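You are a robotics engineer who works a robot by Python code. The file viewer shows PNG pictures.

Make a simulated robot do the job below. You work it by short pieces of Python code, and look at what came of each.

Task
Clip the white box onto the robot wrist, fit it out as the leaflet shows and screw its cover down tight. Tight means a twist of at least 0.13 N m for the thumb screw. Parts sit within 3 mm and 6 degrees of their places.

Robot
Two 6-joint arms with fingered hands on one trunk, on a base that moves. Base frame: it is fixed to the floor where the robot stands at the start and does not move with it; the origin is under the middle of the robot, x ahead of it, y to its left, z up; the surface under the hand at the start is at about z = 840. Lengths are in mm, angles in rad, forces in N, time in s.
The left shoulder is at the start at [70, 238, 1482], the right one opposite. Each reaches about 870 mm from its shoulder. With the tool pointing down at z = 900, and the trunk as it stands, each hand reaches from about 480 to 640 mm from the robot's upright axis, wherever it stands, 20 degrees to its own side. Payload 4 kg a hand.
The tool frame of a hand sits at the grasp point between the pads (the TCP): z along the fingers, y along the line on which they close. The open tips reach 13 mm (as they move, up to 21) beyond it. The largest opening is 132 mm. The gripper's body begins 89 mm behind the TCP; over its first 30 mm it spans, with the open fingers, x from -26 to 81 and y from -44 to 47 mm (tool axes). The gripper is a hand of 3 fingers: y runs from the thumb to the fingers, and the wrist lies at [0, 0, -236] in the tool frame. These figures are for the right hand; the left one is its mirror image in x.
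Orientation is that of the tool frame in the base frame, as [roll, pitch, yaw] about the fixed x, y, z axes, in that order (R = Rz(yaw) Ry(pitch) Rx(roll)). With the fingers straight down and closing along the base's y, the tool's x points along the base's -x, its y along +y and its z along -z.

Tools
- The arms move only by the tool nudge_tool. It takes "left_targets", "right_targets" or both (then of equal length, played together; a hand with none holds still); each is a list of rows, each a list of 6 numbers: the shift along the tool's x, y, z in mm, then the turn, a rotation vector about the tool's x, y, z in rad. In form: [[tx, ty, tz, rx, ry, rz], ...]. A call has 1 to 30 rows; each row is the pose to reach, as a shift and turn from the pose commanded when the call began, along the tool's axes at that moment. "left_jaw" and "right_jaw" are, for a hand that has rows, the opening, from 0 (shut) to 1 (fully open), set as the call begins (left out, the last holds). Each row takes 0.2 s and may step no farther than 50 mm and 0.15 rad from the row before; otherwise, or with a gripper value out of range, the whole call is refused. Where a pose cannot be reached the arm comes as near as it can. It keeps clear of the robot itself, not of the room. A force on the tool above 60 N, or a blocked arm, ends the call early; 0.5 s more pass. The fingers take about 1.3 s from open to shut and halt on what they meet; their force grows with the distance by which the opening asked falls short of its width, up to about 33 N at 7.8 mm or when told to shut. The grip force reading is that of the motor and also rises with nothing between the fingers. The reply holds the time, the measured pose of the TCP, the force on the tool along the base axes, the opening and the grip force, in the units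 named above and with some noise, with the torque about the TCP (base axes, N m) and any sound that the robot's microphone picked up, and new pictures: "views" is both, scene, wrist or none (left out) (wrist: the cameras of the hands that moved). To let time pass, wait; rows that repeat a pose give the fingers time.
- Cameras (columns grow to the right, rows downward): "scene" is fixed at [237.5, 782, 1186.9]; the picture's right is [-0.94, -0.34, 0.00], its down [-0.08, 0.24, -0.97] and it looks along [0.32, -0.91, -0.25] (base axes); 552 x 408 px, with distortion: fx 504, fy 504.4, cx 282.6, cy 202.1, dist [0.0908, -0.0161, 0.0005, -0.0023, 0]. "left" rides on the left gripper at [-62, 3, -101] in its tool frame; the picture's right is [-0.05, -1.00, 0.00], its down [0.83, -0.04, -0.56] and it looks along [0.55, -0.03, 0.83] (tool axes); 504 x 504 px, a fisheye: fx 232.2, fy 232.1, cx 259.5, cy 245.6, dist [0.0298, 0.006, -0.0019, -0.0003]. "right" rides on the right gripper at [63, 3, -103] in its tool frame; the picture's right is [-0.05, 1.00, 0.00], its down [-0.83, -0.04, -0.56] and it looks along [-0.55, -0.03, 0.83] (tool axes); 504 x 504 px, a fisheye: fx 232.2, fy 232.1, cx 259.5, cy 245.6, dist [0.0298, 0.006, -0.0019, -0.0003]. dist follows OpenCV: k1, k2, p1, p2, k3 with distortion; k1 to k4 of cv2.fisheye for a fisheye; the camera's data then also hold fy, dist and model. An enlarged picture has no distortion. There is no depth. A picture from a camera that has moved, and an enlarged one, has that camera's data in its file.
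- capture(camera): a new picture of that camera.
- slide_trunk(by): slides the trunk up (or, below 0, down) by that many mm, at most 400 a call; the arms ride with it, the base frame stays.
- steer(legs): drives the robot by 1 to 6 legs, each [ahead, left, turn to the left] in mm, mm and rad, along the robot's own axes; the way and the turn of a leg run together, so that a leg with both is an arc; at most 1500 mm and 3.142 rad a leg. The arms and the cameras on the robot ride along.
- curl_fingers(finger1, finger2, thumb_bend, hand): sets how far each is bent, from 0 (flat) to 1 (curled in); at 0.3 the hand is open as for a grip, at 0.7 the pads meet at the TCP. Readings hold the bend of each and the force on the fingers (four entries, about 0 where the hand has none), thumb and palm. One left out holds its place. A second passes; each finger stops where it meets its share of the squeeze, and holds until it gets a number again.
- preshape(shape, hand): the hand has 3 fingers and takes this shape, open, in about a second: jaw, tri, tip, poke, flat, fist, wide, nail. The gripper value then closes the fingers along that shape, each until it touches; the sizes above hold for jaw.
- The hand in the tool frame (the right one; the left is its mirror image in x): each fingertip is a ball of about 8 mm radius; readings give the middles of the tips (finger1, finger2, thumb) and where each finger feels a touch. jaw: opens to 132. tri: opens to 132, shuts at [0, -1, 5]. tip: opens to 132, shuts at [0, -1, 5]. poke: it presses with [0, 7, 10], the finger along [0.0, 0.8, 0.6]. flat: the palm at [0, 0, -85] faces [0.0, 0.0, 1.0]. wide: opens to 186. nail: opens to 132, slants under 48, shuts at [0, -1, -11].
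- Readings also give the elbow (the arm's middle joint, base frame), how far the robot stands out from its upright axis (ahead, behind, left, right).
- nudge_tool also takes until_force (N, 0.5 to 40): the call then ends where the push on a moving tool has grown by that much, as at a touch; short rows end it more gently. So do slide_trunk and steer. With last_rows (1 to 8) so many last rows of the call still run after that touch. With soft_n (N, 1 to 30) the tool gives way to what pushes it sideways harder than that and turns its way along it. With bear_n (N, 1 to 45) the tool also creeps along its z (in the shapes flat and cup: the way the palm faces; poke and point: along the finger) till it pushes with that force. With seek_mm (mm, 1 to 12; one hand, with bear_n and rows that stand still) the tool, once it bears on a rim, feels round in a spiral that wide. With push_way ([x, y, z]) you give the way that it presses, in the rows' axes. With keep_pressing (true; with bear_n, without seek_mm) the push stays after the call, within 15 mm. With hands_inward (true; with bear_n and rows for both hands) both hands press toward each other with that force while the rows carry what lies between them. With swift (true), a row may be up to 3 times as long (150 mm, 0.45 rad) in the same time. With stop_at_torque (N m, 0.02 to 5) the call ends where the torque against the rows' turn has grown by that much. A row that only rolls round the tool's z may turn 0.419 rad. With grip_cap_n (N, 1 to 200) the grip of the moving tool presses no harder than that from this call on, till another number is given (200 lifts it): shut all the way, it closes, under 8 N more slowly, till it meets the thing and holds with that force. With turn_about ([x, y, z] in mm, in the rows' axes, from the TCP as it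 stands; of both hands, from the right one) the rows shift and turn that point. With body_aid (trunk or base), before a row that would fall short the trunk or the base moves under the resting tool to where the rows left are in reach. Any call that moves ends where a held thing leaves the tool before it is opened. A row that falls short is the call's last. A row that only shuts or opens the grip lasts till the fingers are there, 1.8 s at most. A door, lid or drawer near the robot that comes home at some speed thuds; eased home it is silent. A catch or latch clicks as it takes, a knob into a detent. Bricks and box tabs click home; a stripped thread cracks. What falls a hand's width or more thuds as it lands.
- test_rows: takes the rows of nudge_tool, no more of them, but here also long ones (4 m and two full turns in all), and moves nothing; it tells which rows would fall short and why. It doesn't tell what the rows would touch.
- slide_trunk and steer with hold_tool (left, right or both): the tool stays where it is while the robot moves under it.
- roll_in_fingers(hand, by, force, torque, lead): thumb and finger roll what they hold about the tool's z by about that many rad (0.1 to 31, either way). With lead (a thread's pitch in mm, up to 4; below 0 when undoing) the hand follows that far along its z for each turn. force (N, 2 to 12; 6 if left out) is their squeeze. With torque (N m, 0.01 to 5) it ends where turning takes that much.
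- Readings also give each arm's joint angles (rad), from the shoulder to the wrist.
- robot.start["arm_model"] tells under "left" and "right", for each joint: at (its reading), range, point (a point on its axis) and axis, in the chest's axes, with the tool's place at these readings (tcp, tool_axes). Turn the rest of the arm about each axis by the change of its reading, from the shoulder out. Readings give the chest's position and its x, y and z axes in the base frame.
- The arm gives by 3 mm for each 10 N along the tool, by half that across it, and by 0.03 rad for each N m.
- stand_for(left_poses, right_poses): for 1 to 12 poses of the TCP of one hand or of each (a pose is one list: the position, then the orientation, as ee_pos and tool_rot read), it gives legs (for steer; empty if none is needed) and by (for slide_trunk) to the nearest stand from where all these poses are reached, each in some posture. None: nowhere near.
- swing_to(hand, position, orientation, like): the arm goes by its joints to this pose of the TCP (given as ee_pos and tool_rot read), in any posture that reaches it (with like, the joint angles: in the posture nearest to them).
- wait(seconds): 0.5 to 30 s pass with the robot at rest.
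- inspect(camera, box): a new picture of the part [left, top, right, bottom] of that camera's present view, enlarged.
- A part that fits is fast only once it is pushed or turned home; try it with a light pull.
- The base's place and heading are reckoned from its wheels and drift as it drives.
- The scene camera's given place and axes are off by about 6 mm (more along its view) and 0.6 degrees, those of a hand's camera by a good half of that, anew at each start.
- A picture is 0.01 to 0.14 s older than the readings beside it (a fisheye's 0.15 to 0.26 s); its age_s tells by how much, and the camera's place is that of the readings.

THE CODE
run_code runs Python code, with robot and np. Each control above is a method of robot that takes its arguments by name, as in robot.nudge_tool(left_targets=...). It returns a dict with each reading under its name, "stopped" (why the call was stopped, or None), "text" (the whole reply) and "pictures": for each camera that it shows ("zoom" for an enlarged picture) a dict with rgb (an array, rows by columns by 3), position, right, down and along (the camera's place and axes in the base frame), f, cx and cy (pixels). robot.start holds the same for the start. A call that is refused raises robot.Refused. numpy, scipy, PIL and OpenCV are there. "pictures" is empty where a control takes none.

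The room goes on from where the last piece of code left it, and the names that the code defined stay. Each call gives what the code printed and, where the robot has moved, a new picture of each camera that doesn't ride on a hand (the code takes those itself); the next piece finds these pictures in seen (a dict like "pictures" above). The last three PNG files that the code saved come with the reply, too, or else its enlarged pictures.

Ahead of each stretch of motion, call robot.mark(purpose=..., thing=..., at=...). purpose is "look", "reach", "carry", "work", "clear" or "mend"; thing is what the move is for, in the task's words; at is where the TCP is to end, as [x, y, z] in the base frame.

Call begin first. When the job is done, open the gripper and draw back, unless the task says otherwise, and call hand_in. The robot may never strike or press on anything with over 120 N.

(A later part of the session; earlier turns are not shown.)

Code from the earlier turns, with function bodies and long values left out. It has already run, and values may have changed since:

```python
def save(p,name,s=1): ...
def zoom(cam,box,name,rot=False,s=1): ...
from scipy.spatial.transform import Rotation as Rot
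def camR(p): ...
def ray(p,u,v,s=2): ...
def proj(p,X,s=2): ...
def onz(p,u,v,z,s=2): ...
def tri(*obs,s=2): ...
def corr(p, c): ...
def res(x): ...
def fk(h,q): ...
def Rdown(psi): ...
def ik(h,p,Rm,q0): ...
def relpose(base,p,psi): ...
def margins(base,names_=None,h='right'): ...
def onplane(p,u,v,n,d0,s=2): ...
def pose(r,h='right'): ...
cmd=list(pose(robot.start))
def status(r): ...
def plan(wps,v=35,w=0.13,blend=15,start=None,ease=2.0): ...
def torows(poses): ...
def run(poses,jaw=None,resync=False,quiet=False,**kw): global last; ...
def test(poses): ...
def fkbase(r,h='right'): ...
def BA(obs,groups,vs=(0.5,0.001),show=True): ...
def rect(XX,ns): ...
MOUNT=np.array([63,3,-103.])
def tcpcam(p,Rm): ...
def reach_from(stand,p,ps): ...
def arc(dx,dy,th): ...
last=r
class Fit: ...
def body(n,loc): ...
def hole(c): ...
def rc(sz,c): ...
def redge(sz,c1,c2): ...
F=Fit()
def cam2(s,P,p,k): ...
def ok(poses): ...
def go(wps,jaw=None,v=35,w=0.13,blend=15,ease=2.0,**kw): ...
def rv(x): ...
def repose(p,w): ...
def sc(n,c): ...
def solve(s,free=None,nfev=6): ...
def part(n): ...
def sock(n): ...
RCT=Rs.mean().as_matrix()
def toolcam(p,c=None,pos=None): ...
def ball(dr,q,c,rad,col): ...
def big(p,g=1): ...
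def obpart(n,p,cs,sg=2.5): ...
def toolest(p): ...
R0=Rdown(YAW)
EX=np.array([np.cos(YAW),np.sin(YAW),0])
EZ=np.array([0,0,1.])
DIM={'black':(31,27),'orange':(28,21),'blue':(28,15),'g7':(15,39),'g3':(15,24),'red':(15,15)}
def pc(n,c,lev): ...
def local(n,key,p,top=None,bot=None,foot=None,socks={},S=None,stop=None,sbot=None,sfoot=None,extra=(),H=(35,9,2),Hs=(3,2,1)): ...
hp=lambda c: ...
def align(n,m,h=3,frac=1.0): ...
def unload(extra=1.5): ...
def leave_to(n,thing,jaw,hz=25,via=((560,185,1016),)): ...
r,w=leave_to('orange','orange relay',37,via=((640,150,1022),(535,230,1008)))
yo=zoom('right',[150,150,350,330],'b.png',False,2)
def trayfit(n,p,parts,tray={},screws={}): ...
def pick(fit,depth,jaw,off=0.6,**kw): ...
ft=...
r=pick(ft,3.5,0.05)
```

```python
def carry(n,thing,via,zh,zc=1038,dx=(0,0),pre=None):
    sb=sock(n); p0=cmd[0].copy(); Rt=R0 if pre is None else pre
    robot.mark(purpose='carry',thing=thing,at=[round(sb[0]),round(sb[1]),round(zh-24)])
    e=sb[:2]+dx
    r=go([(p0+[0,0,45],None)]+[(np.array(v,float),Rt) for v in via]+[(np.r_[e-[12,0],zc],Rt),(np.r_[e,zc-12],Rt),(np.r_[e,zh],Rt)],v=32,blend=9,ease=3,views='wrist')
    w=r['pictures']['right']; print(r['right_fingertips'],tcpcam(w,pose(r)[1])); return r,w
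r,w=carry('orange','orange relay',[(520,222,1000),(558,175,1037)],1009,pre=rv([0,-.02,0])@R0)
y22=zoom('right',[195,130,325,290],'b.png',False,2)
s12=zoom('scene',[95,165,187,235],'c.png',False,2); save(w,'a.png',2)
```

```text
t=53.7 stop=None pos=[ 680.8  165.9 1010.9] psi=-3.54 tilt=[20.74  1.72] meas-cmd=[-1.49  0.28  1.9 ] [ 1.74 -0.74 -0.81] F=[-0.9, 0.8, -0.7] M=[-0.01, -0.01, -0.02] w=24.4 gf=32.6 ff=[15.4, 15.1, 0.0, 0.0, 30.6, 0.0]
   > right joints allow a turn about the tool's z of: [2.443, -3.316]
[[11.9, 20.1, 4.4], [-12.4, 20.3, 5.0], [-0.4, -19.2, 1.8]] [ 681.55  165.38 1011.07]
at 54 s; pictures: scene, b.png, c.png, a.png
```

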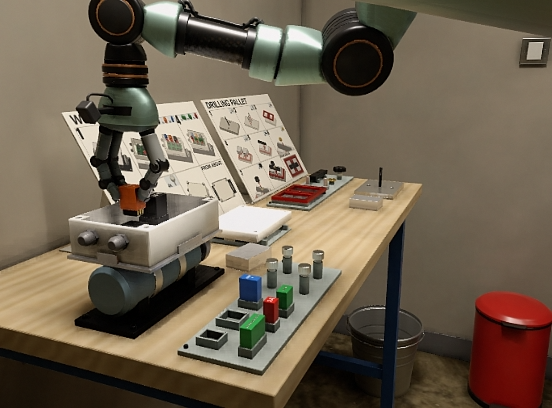

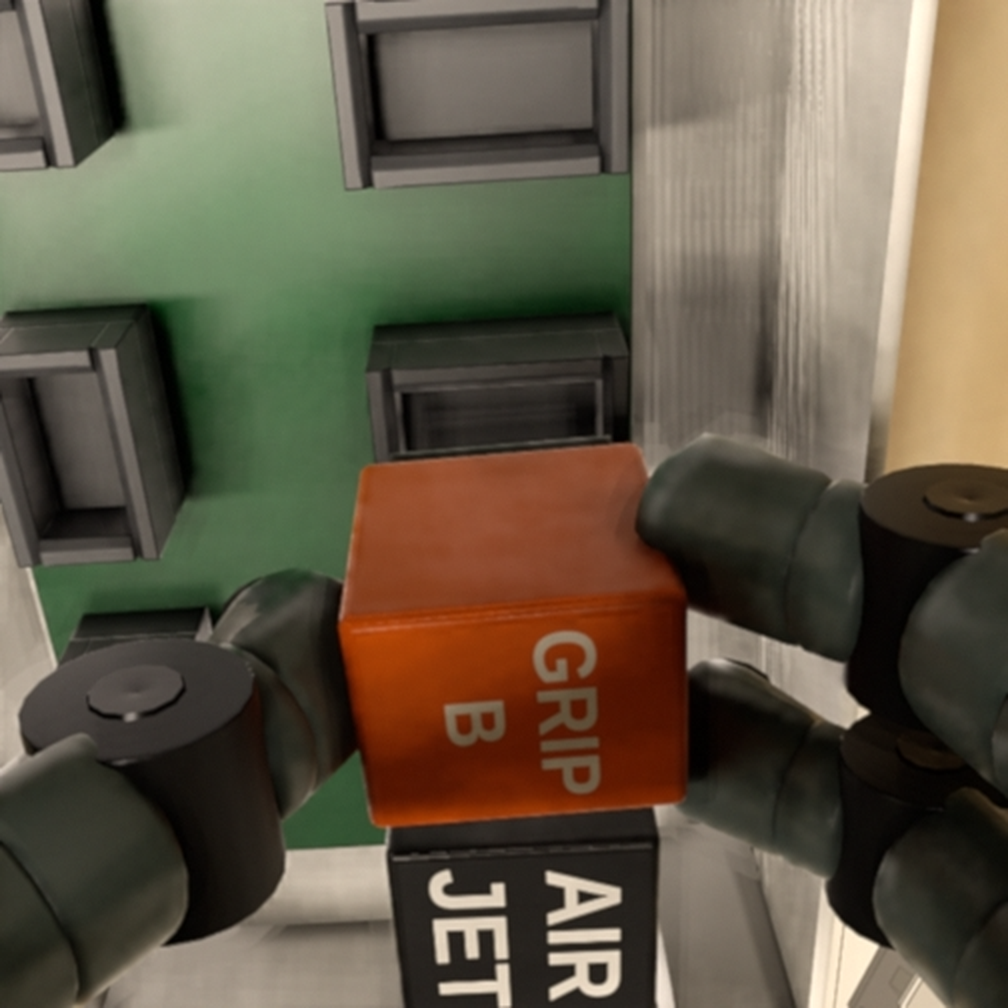

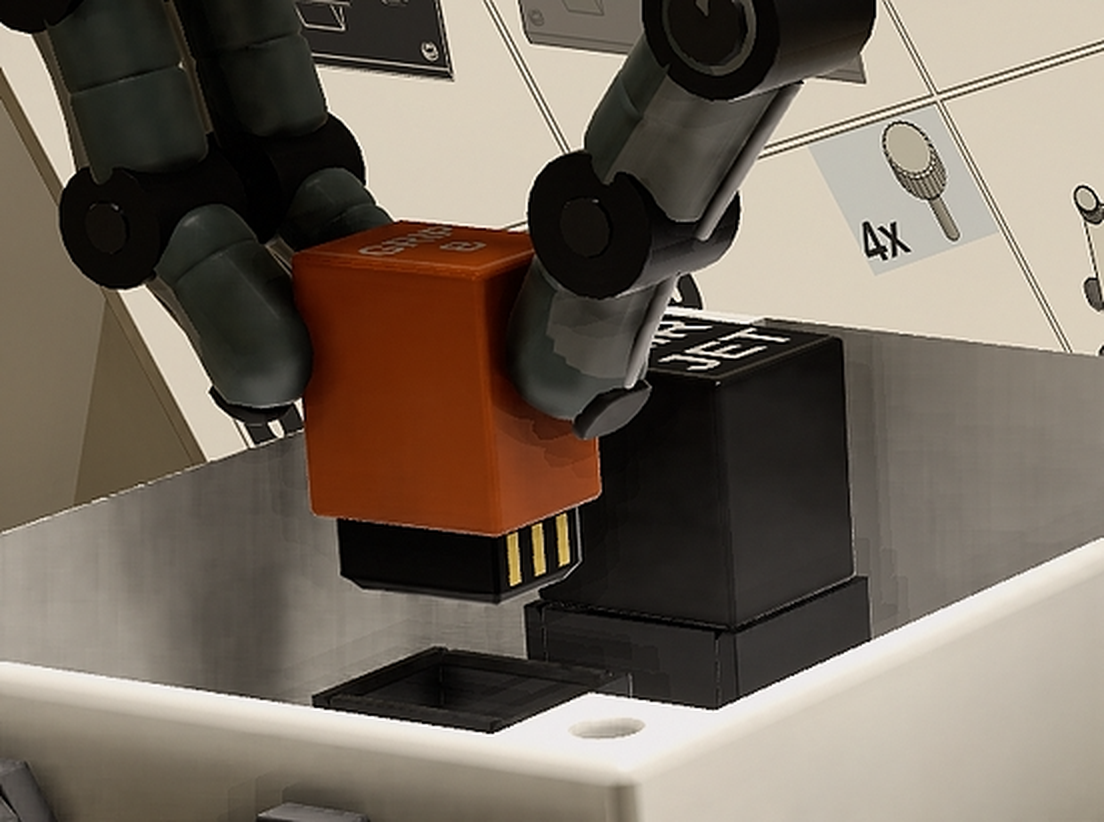

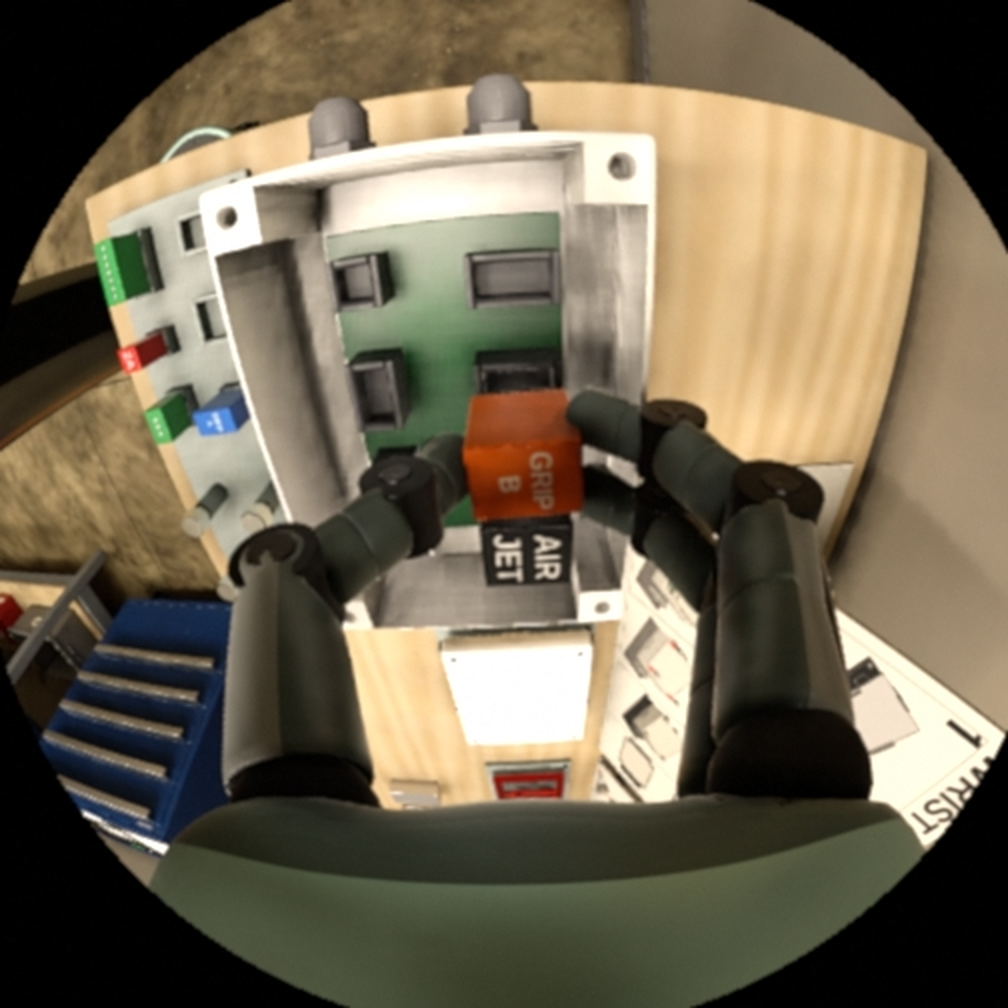

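```python
m=local('orange','ho',y22,top=dict(NL=(338,622),FL=(686,594),FR=(686,802),NR=(372,827)),bot=dict(NL=(363,465),FL=(638,443)),foot=dict(NL=(398,454),FL=(610,437)),
 socks={('orange','NL'):(366,372),('orange','FL'):(628,356),('g3','FL'):(116,348),('g3','FR'):(159,558),('g3','NR'):(17,567),('blue','NR'):(346,190),('blue','FR'):(626,172),('blue','NL'):(326,3),('red','FR'):(75,165)},
 S=s12,stop=dict(FL=(291,253),NL=(479,269),FR=(402,220)),sbot=dict(FL=(311,514),NL=(498,535),NR=(603,494)),sfoot=dict(FL=(341,576),NL=(501,593),NR=(581,560)),
 extra=[('hNL',hp('NL'),w,(226,217),1.5),('hFL',hp('FL'),w,(622,166),1.5),('hFR',hp('FR'),w,(601,608),1.5)],H=(34,8.4,2.1),Hs=(.5,.5,.3))
```

```text
cost 20.9
[('NL0', 'R', [6.4, 0.5]), ('FL0', 'R', [-5.2, 1.6]), ('FR0', 'R', [-4.6, -2.1]), ('NR0', 'R', [4.4, -3.8]), ('NL1', 'R', [5.5, 1.6]), ('NL2', 'R', [-4.6, -0.5]), ('FR0', 'S', [-3.3, -3.5]), ('FL1', 'S', [4.3, -0.7]), ('NR1', 'S', [-4.8, 0.2])]
ho [ 682.63  165.8  1017.17   -5.94    2.7   -35.38] +- [0.17 0.23 0.22 6.31 5.22 6.97]
Horange [34.12  8.36  2.19] +- [0.26 0.26 0.12]
v686.3_227.9_1114.3 [ 0.   -0.52 -0.3   0.35 -0.18 -0.25] +- [0.3  0.3  0.28 1.79 1.72 1.41]
foot-socket [ 0.21 -0.07 14.56] rot [-5.94  2.7  25.43] tcp [ 681.69  166.02 1011.01] top in tool [-0.14  1.07 -6.14]
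at 54 s; pictures: none, as the robot has not moved
```

```python
def insert(n,thing,m,force=18,frac=1.0):
    h0=m['ft'][2]-sock(n)[2]; z0=pose(last)[0][2]
    p1,R1=align(n,m,3.5,frac)
    pp=plan([(p1,R1)],v=5,w=0.02,ease=1)+[(p1-[0,0,z],R1) for z in (3,6,9,11,13)]
    r=run(pp,until_force=5)
    depth=z0-pose(r)[0][2]-h0; print('depth in socket',depth)
    if depth<1.8: print('NOT IN'); return r,False
    robot.mark(purpose='work',thing=thing,at=(pose(r)[0]-[0,0,10-depth]).round(0).tolist())
    r=run([(cmd[0],cmd[1])]*5,bear_n=force,views='wrist'); print('depth',z0-pose(r)[0][2]-h0)
    return r,'snap' in r['text']
r,good=insert('orange','orange relay',m)
y22=zoom('right',[195,130,325,290],'b.png',False,2)
s12=zoom('scene',[95,165,187,235],'c.png',False,2)
```

```text
t=55.9 stop=stopped in row 9 (right hand): the force on the tool changed by as much as was asked; the commanded pose now lies on the row's line, as far along as the tool got pos=[683.  164.8 991.8] psi=-5.15 tilt=[27.93  2.5 ] meas-cmd=[ 1.02 -0.69  6.86] [-2.72 -4.97 -3.42] F=[0.3, 0.7, 0.4] M=[-0.01, 0.01, 0.01] w=24.7 gf=33.2 ff=[15.8, 15.8, 0.0, 0.0, 31.1, 0.0]
   > right joints allow a turn about the tool's z of: [2.443, -3.491]
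   > stopped in row 9 (right hand): the force on the tool changed by as much as was asked; the commanded pose now lies on the row's line, as far along as the tool got
depth in socket 4.538745480597186
t=57.2 stop=None pos=[681.5 164.7 985.3] psi=-5.10 tilt=[31.91  2.18] meas-cmd=[-1.5 -0.1 -6.5] [-3.07 -8.96 -2.44] F=[-2.7, -2.8, 15.4] M=[-0.02, 0.03, -0.01] w=24.9 gf=33.3 ff=[16.8, 16.6, 0.0, 0.1, 35.7, 0.0]
   > right joints allow a turn about the tool's z of: [2.443, -3.316]
   > heard: snap
depth 11.038745480597186
at 57 s; pictures: scene, b.png, c.png
```

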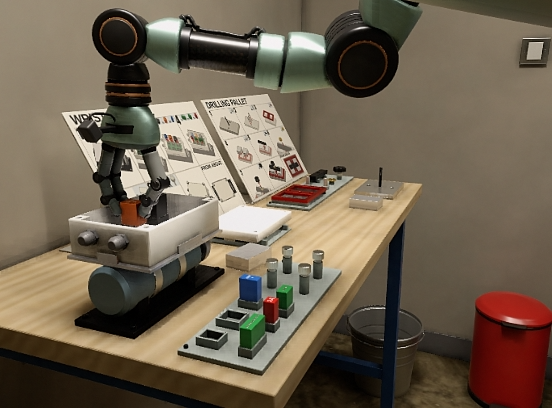

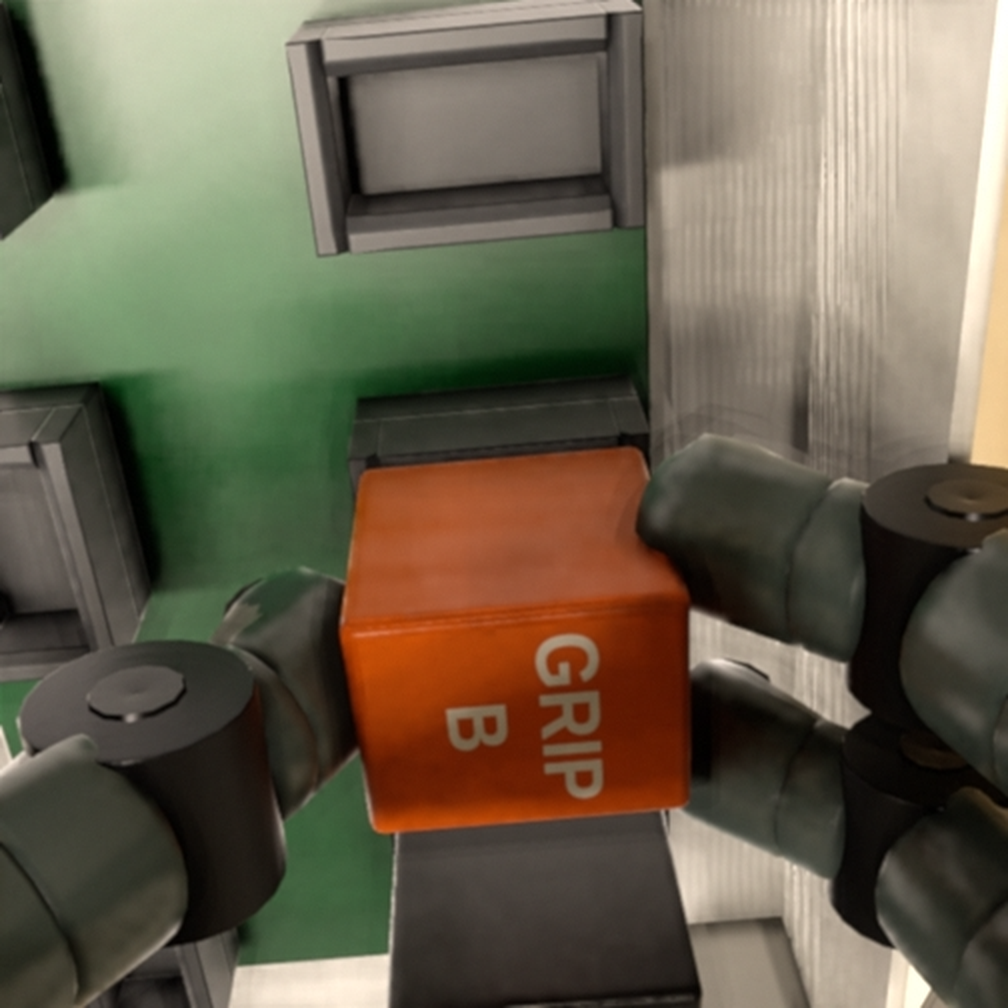

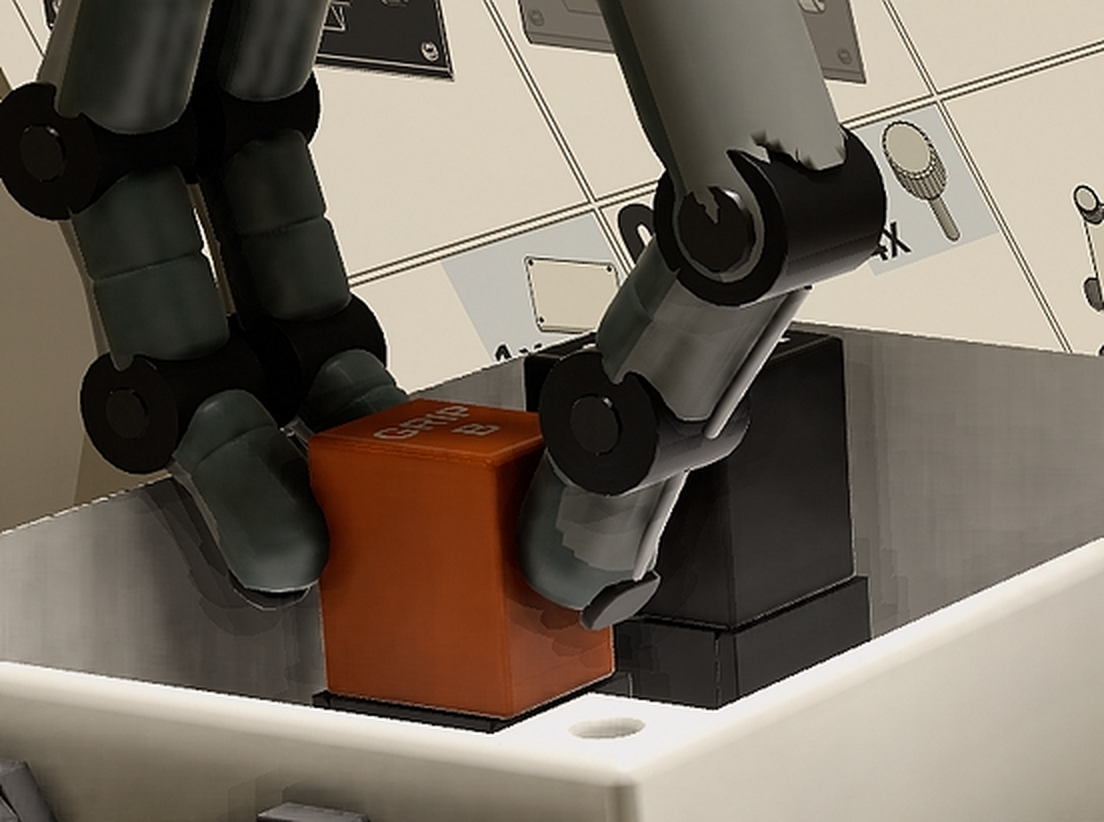

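```python
robot.mark(purpose='clear',thing='orange relay',at=[682,165,1020])
r=unload()
r,w=leave_to('blue','blue relay',35,via=((640,162,1022),(535,154,1008)))
yo=zoom('right',[150,130,350,330],'b.png',False,2); save(w,'a.png',2)
```

```text
t=57.8 stop=None pos=[681.6 166.1 986.8] psi=-5.15 tilt=[26.02  3.68] meas-cmd=[ 0.1  1.4 -7.7] [-1.55 -3.07 -3.41] F=[-1.9, -2.2, 1.9] M=[-0.02, -0.03, -0.03] w=24.8 gf=32.8 ff=[16.3, 16.1, 0.0, 0.1, 33.6, 0.0]
   > right joints allow a turn about the tool's z of: [2.443, -3.491]
t=61.4 stop=None pos=[503.6 152.4 917.1] psi=-3.60 tilt=[1.72 1.9 ] meas-cmd=[ 0.72  0.62 -0.94] [ 1.9  -1.71 -1.8 ] F=[-0.2, 0.5, 0.6] M=[-0.01, -0.03, 0.0] w=35.0 gf=0.1 ff=[0.0, 0.0, 0.0, 0.1, 0.0, 0.0]
   > right joints allow a turn about the tool's z of: [2.269, -3.491]
[[13.1, 24.6, 6.5], [-11.7, 24.9, 4.8], [-0.3, -25.7, 3.9]] [503.23 152.61 917.97]
at 61 s; pictures: scene, b.png, a.png
```

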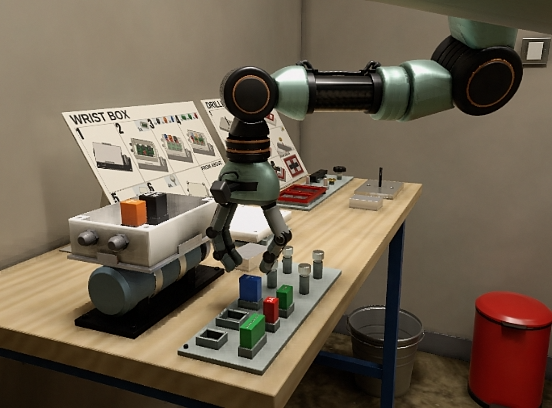

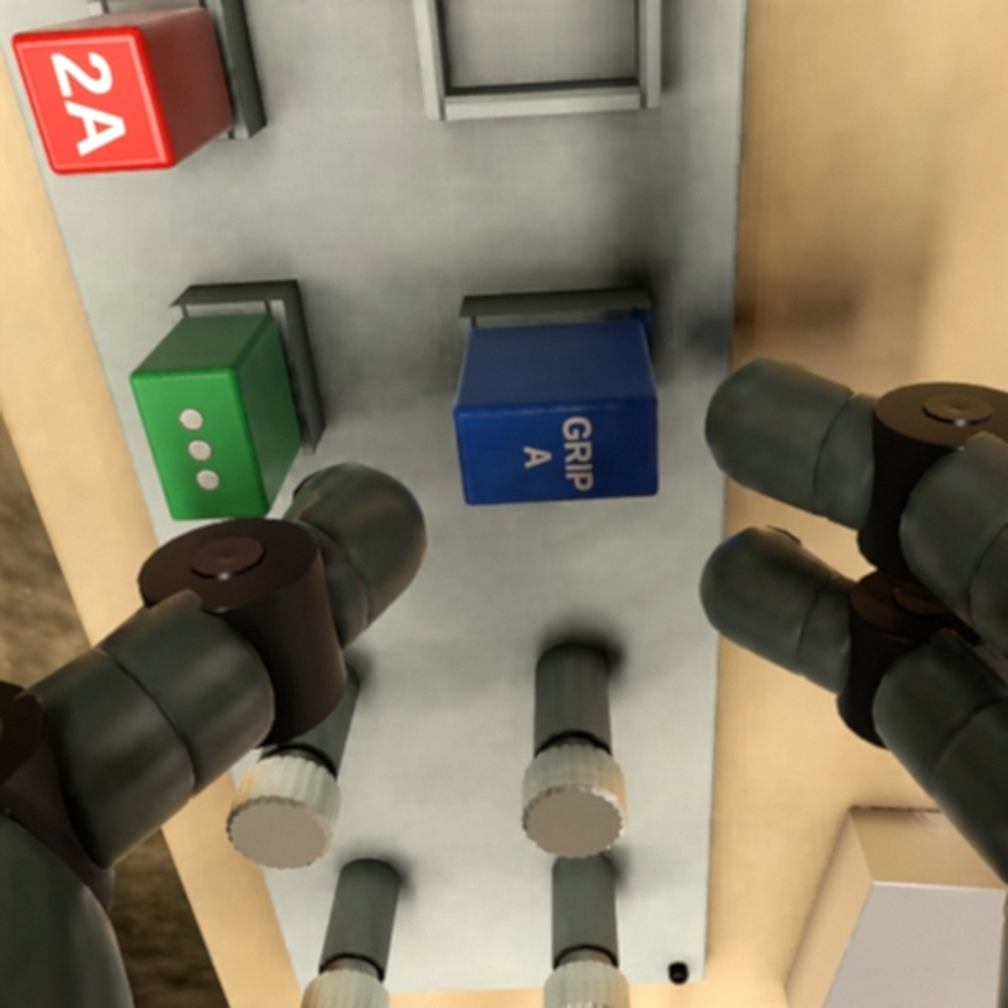

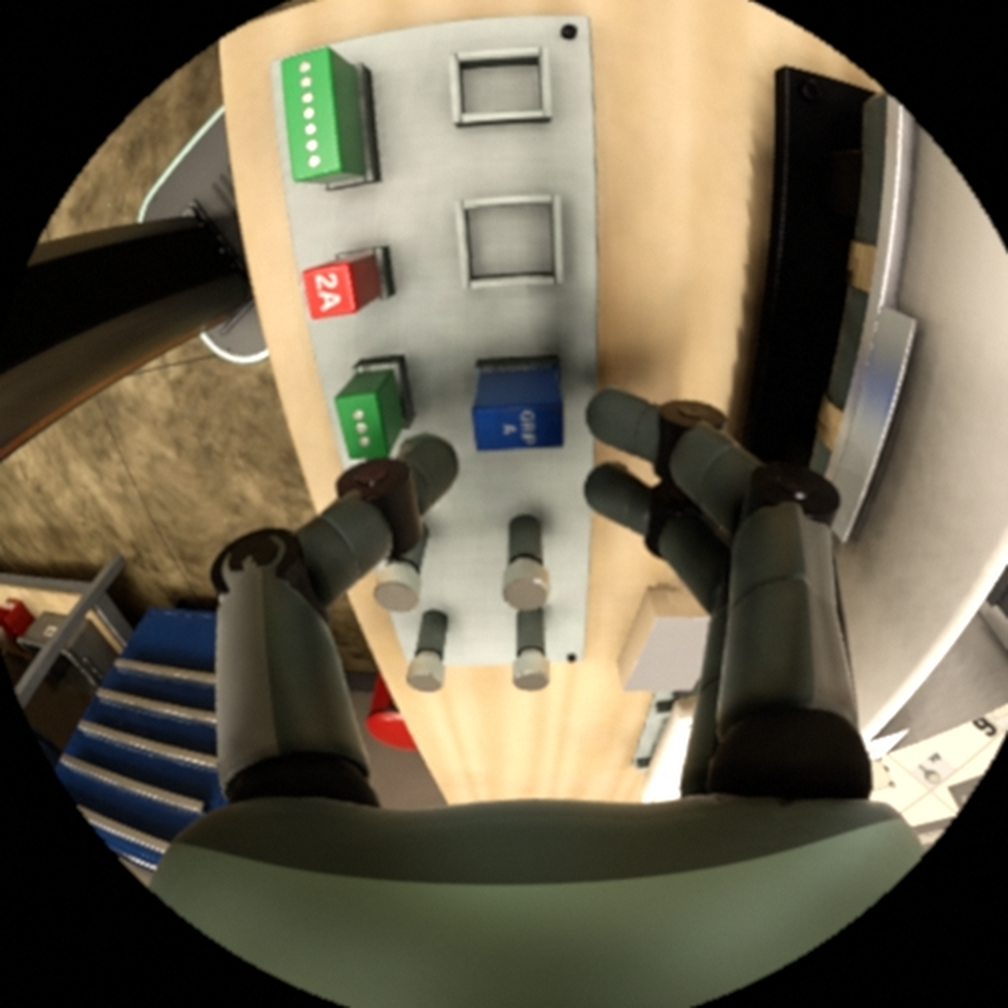

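```python
ft=trayfit('blue',yo,dict(blue=dict(NL=(453,407),FL=(658,396),FR=(658,493),NR=(466,505)),g3=dict(NL=(131,373),FL=(237,369),FR=(268,515),NR=(173,520)),red=dict(NL=(12,36),FL=(141,27),FR=(175,167),NR=(53,174))),screws=dict(sc1=(574,821),sc3=(280,832)))
assert np.abs((ft[0]-ft[1])[:2]).max()<4
r=pick(ft,3.5,0.05,off=-0.9)
y21=zoom('right',[170,150,350,330],'b.png',False,2)
s11=zoom('scene',[200,240,310,330],'c.png',False,2)
```

```text
cost 7.2
[]
v510.0_215.1_1021.1 [-0.7   0.97 -3.45 -0.54 -0.95  0.43] +- [0.34 0.35 0.36 1.85 1.85 1.64]
Pblue [25.95 25.29 47.07 28.34 15.41] +- [0.22 0.23 0.2  0.23 0.24]
part-tcp [ -0.65  -1.7  -28.37] rot [ 1.83 -1.47 -1.5 ]
t=62.7 stop=None pos=[503.  151.6 885.8] psi=-3.54 tilt=[1.71 1.9 ] meas-cmd=[ 1.66  1.46 -0.37] [ 3.73 -3.19 -2.3 ] F=[0.4, -0.4, 0.6] M=[-0.01, -0.01, 0.01] w=35.0 gf=0.1 ff=[0.0, 0.0, 0.0, 0.0, 0.0, 0.1]
   > right joints allow a turn about the tool's z of: [2.443, -3.491]
t=64.0 stop=None pos=[502.9 151.5 885.9] psi=-3.60 tilt=[3.71 1.77] meas-cmd=[ 1.56  1.36 -0.27] [ 3.61 -5.18 -3.3 ] F=[-0.6, 0.6, 0.7] M=[0.01, -0.02, 0.0] w=23.5 gf=22.6 ff=[15.9, 12.6, 0.0, 0.0, 26.0, 0.1]
   > right joints allow a turn about the tool's z of: [2.443, -3.491]
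[[12.3, 19.3, 5.8], [-12.2, 18.6, 4.9], [0.5, -19.0, 2.9]] [0.63, 0.64, 0.63]
at 64 s; pictures: scene, b.png, c.png
```

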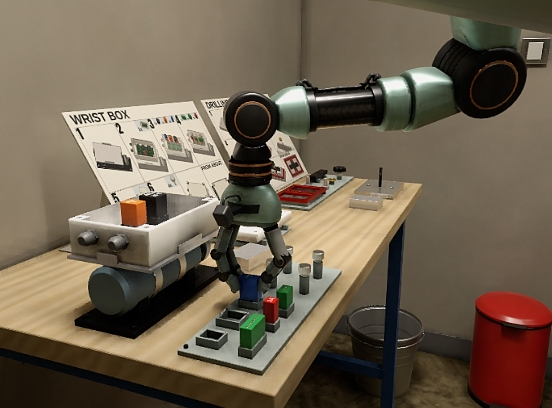

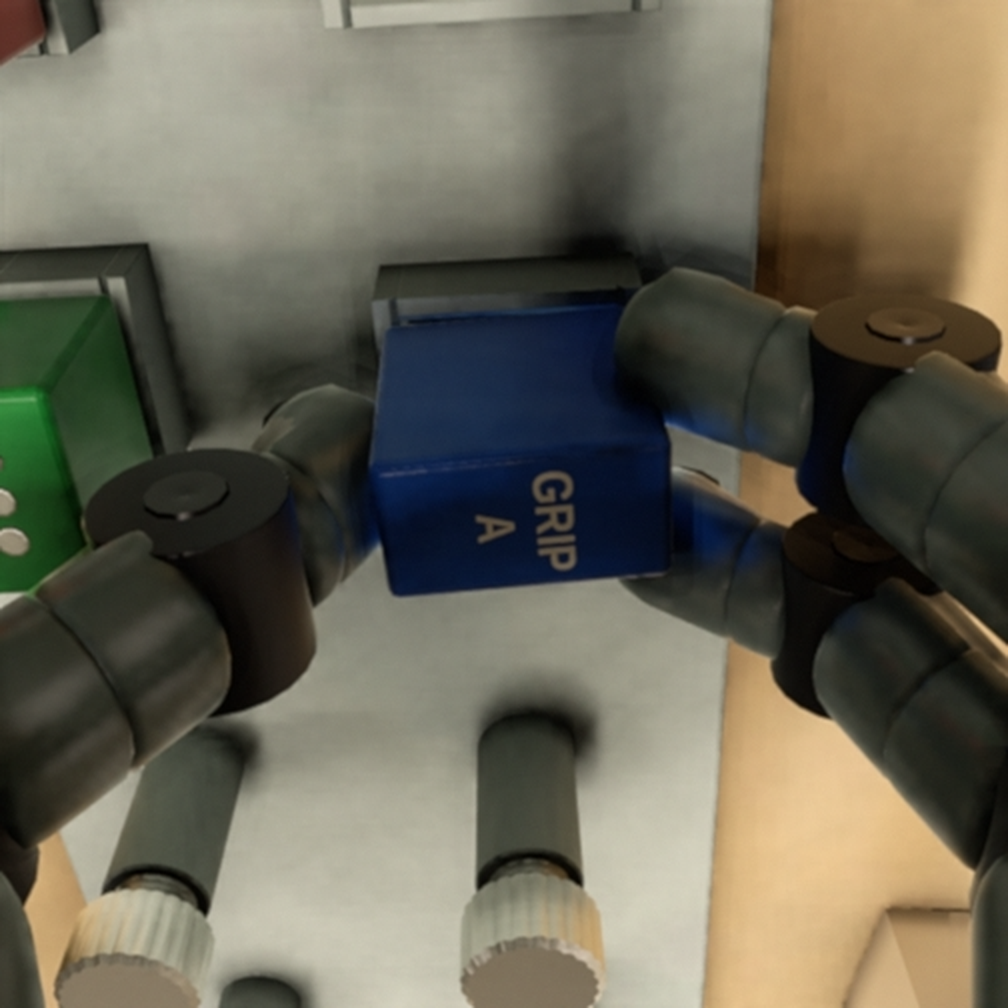

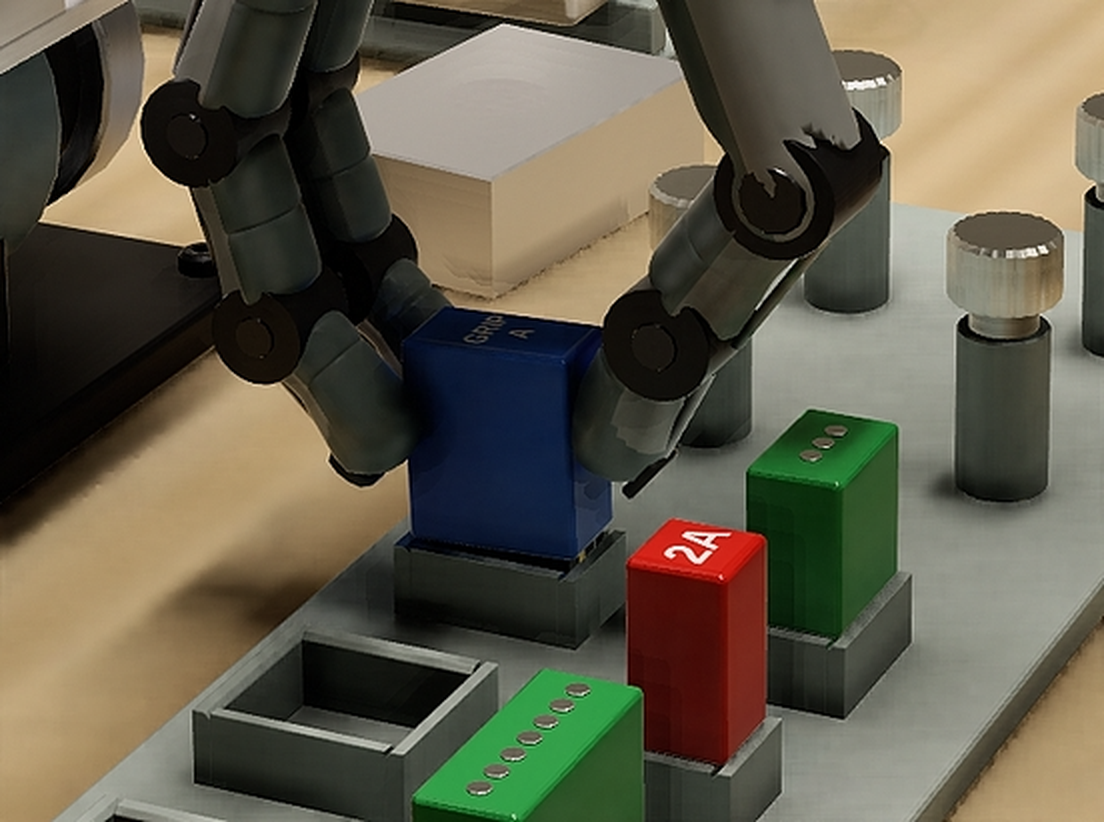

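```python
r,w=carry('blue','blue relay',[(518,160,1000),(558,178,1037)],1009,pre=rv([0,-.02,-.02])@R0)
y22=zoom('right',[195,130,325,290],'b.png',False,2)
s12=zoom('scene',[75,170,167,240],'c.png',False,2); save(w,'a.png',2)
```

```text
t=67.3 stop=None pos=[ 685.9  205.9 1007.5] psi=-4.75 tilt=[24.84  1.95] meas-cmd=[ 1.05 -0.83 -1.5 ] [ 2.19 -4.84 -1.82] F=[-0.8, -0.5, -0.3] M=[-0.02, -0.01, 0.01] w=23.1 gf=22.8 ff=[14.9, 11.6, 0.1, 0.0, 22.8, 0.1]
   > right joints allow a turn about the tool's z of: [2.443, -3.491]
[[12.3, 19.3, 5.8], [-12.2, 18.6, 4.9], [0.6, -20.0, 3.4]] [ 684.56  205.07 1010.21]
at 67 s; pictures: scene, b.png, c.png, a.png
```

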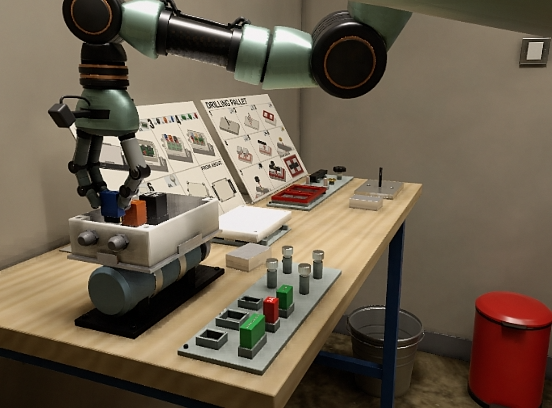

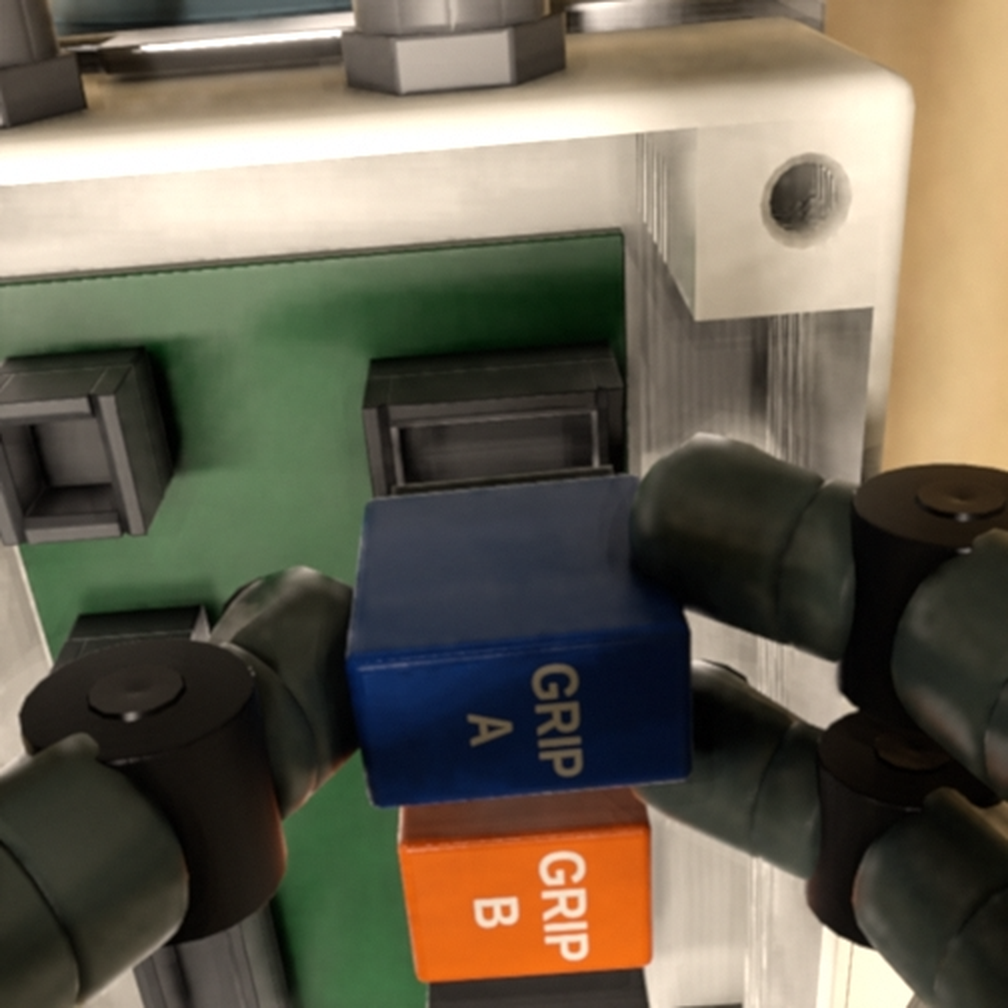

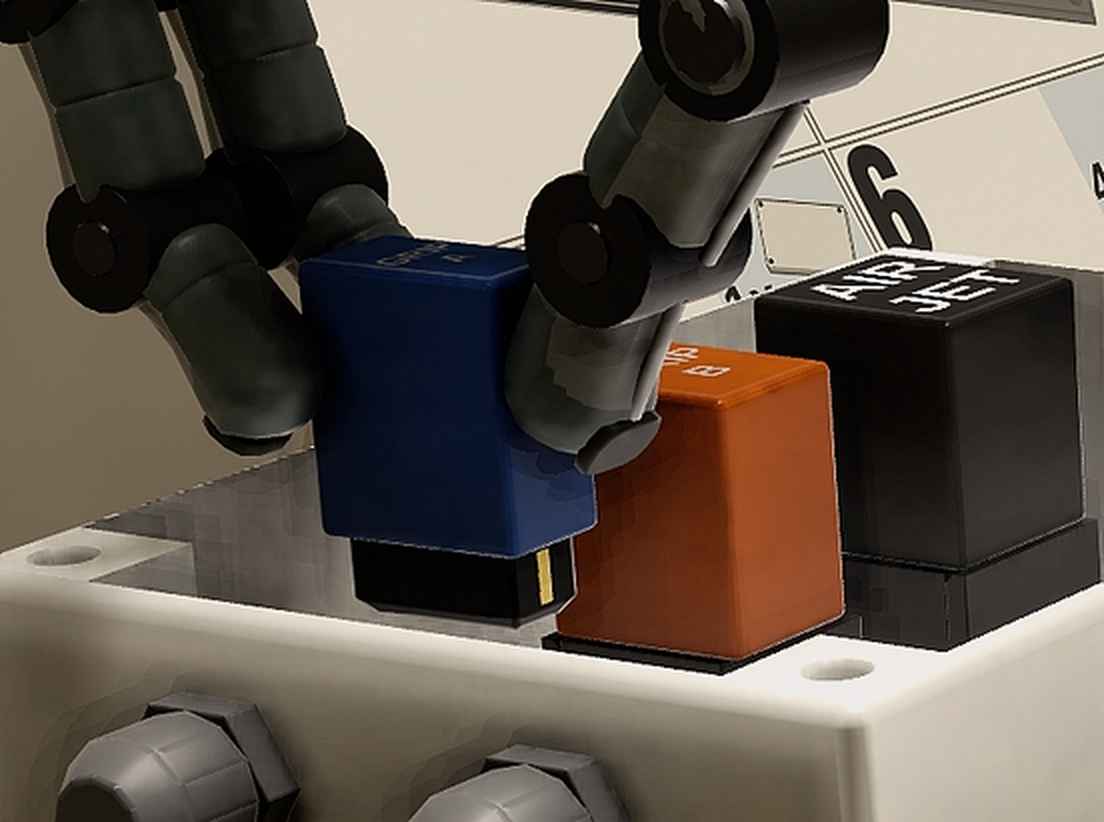

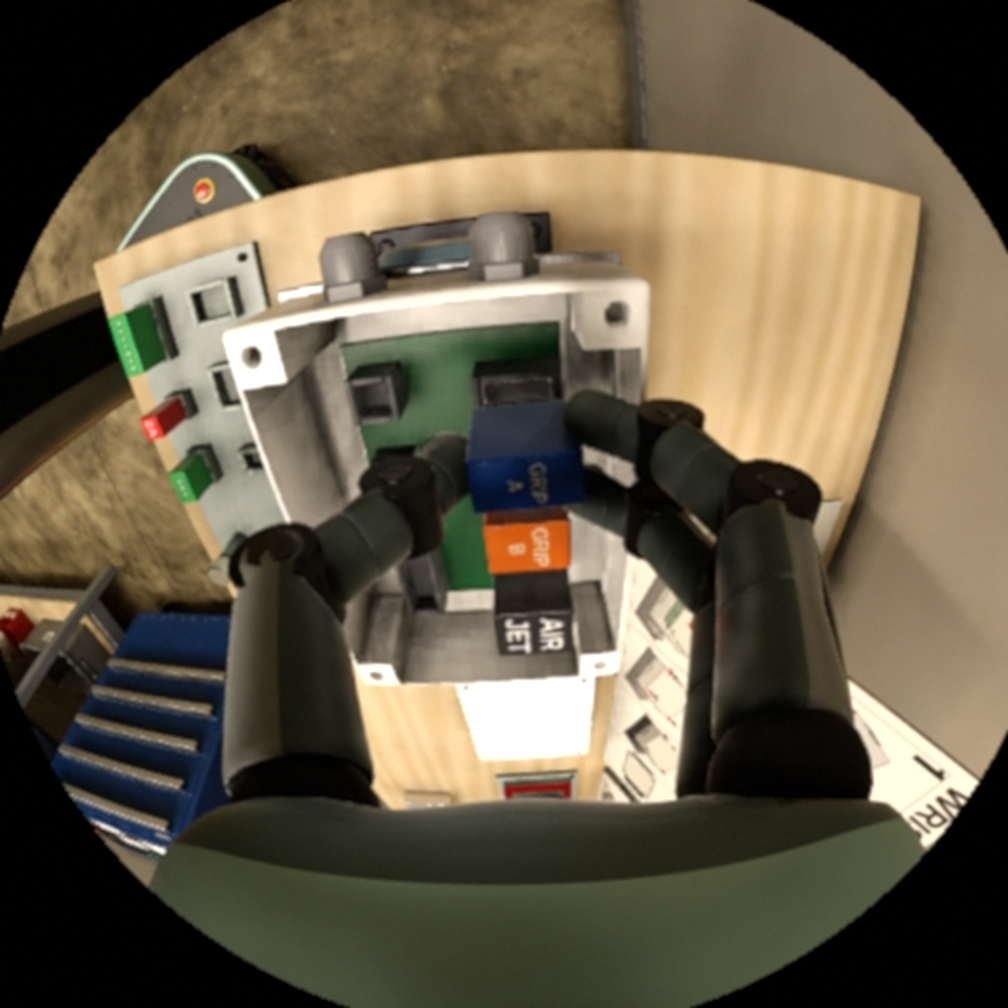

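```python
m=local('blue','hbl',y22,top=dict(NL=(346,657),FL=(690,622),FR=(691,778),NR=(374,808)),bot=dict(NL=(366,502),FL=(638,475)),foot=dict(NL=(394,485),FL=(612,464)),
 socks={('blue','NL'):(361,407),('blue','FL'):(624,386),('red','FL'):(115,394),('red','FR'):(146,534),('red','NR'):(3,545)},
 S=s12,stop=dict(FL=(298,264),NL=(490,281),FR=(380,236)),sbot=dict(FL=(323,532),NL=(511,557),NR=(597,523)),sfoot=dict(FL=(356,598),NL=(517,617),NR=(576,591)),
 extra=[('hNL',hp('NL'),w,(251,356),1.5),('hFL',hp('FL'),y22,(806,200),2),('hFR',hp('FR'),w,(600,665),1.5),('hNR',hp('NR'),w,(377,676),1.5)],H=(34,8.4,2.1),Hs=(.5,.5,.3))
```

```text
cost 17.1
[('NL0', 'R', [4.2, 2.1]), ('FL0', 'R', [-5.4, 4.2]), ('FR0', 'R', [-3.0, -4.9]), ('NR0', 'R', [1.8, -5.0]), ('NL1', 'R', [4.6, -0.9]), ('NR1', 'S', [-3.9, -0.3])]
hbl [ 685.81  207.59 1016.91  -15.38    8.07  -37.66] +- [0.17 0.22 0.21 6.44 4.98 7.45]
Hblue [33.77  8.38  2.08] +- [0.25 0.25 0.12]
v690.2_267.4_1113.5 [-0.42 -2.21 -0.73  0.12 -0.32 -0.39] +- [0.29 0.29 0.3  1.73 1.74 1.44]
foot-socket [ 0.6   0.2  14.44] rot [-15.38   8.07  23.15] tcp [ 684.57  207.39 1009.56] top in tool [ 0.34  1.39 -7.32]
at 67 s; pictures: none, as the robot has not moved
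```

```python
r,good=insert('blue','blue relay',m,force=17)
y22=zoom('right',[195,130,325,290],'b.png',False,2)
s12=zoom('scene',[75,170,167,240],'c.png',False,2)
```

```text
t=69.5 stop=stopped in row 9 (right hand): the force on the tool changed by as much as was asked; the commanded pose now lies on the row's line, as far along as the tool got pos=[685.1 206.  990.8] psi=-5.85 tilt=[27.87 11.22] meas-cmd=[ 1.16 -0.01  5.74] [-3.21  0.79  2.28] F=[-0.3, -0.7, 0.9] M=[-0.04, 0.03, -0.01] w=23.1 gf=32.8 ff=[21.3, 16.0, 0.0, 0.0, 31.5, 0.1]
   > right joints allow a turn about the tool's z of: [2.443, -3.491]
   > stopped in row 9 (right hand): the force on the tool changed by as much as was asked; the commanded pose now lies on the row's line, as far along as the tool got
depth in socket 2.263076058669185
t=70.8 stop=None pos=[683.6 206.  984.1] psi=-5.87 tilt=[35.55 17.46] meas-cmd=[-1.5  0.  -6.7] [ 3.04 -6.89  2.15] F=[-2.6, -1.2, 13.1] M=[-0.01, 0.01, -0.02] w=23.3 gf=33.0 ff=[21.7, 18.5, 0.0, 0.1, 35.2, 0.1]
   > right joints allow a turn about the tool's z of: [2.443, -3.491]
   > heard: snap
depth 8.963076058669117
at 71 s; pictures: scene, b.png, c.png
```

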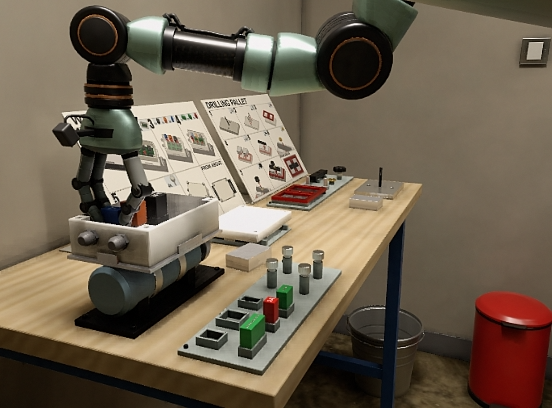

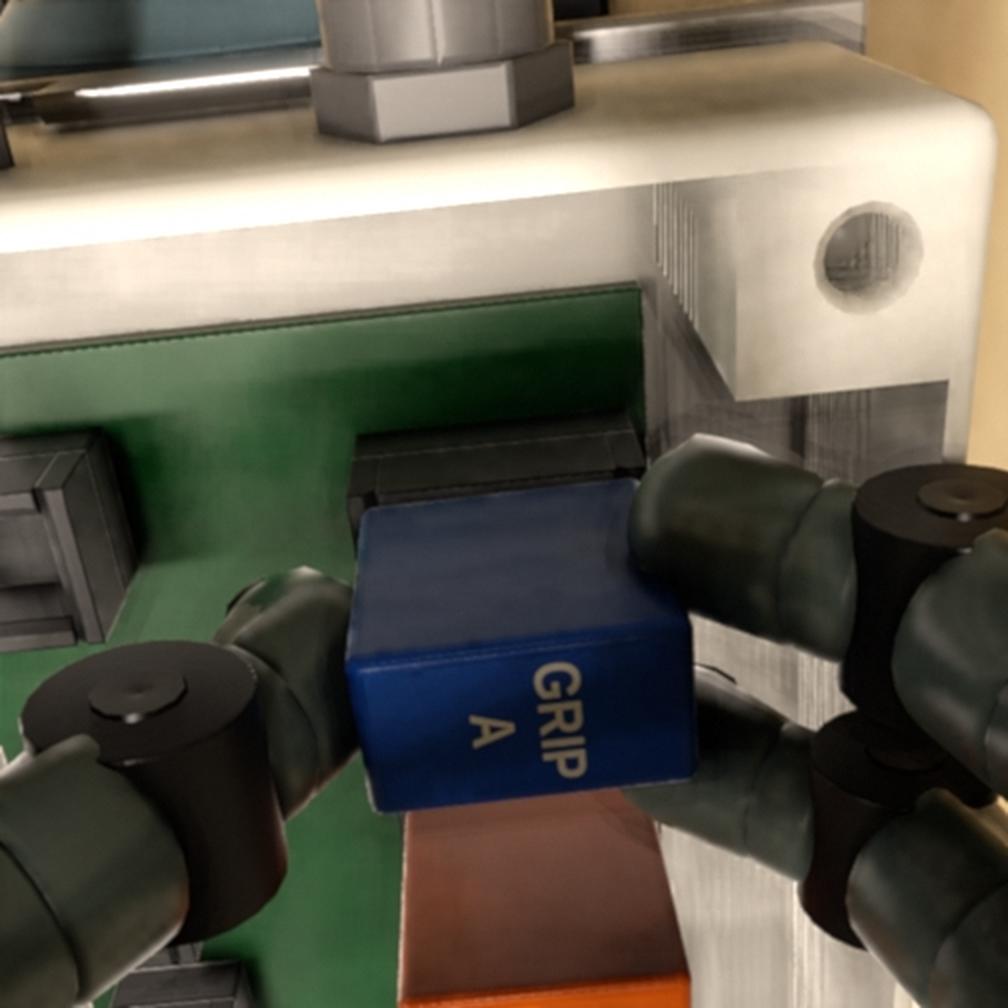

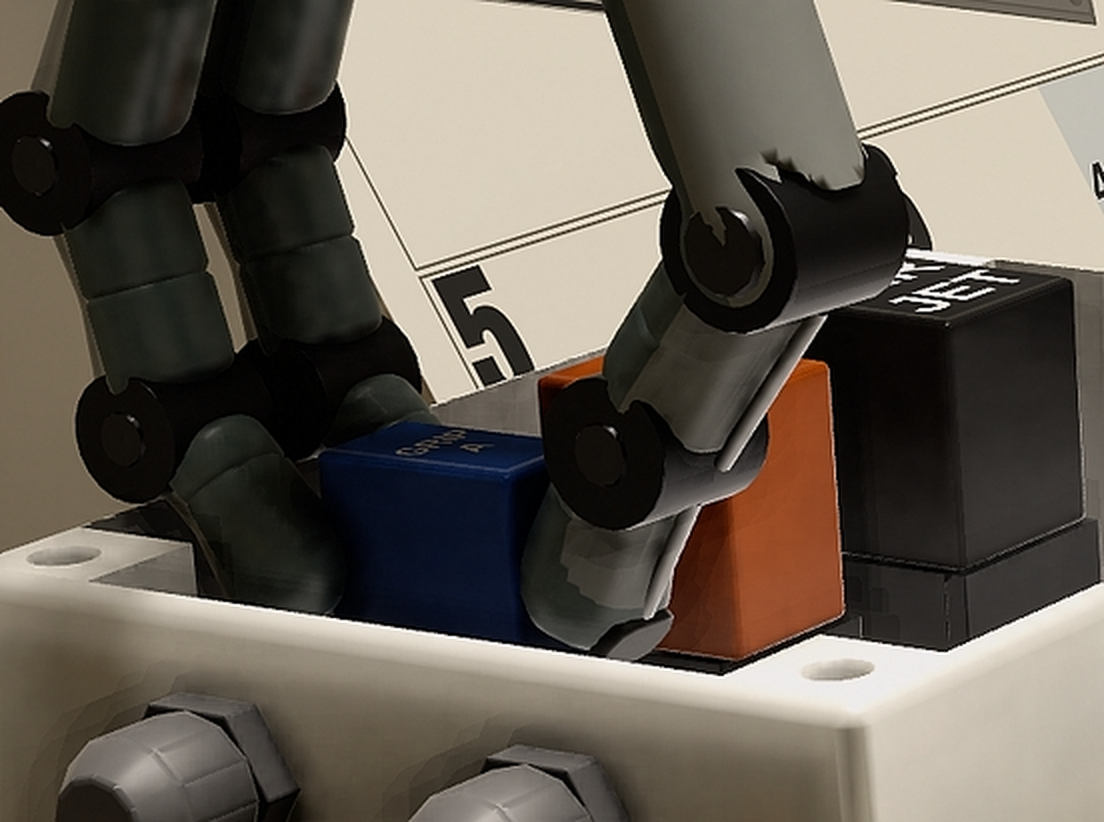

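```python
def intool(S,uv,tcp,Rm,xt):
    q=F.cam(F.p,S,'S'); n=Rm[:,0]; X=onplane(q,*uv,n,n@tcp+xt); return (Rm.T@(X-tcp))[1:].round(1)
Sb=s12
for nm,uv,xt in [('f dist',(98,248),21.5),('f dist top',(100,187),20.5),('f dist bot',(100,312),20.5),('f dist out',(46,245),20.5),('t dist',(582,247),10.5),('t top',(582,174),10),('t bot',(590,328),10),('t mid',(712,30),12),('f tip bottom',(250,455),12),('f nail',(203,420),12),('t nail',(660,420),0),('f link out',(150,300),12)]:
    print(nm,intool(Sb,uv,m['tcp'],m['Rm'],xt))
```

```text
f dist [32.4 -8.8]
f dist top [ 32.5 -15.9]
f dist bot [33.9 -0.6]
f dist out [41.6 -7.8]
t dist [-30.  -14.5]
t top [-30.1 -23. ]
t bot [-30.1  -4.8]
t mid [-51.4 -42.5]
f tip bottom [20.5 17.2]
f nail [27.5 13.8]
t nail [-31.1   8.5]
f link out [34.5 -0.1]
at 71 s; pictures: none, as the robot has not moved
```

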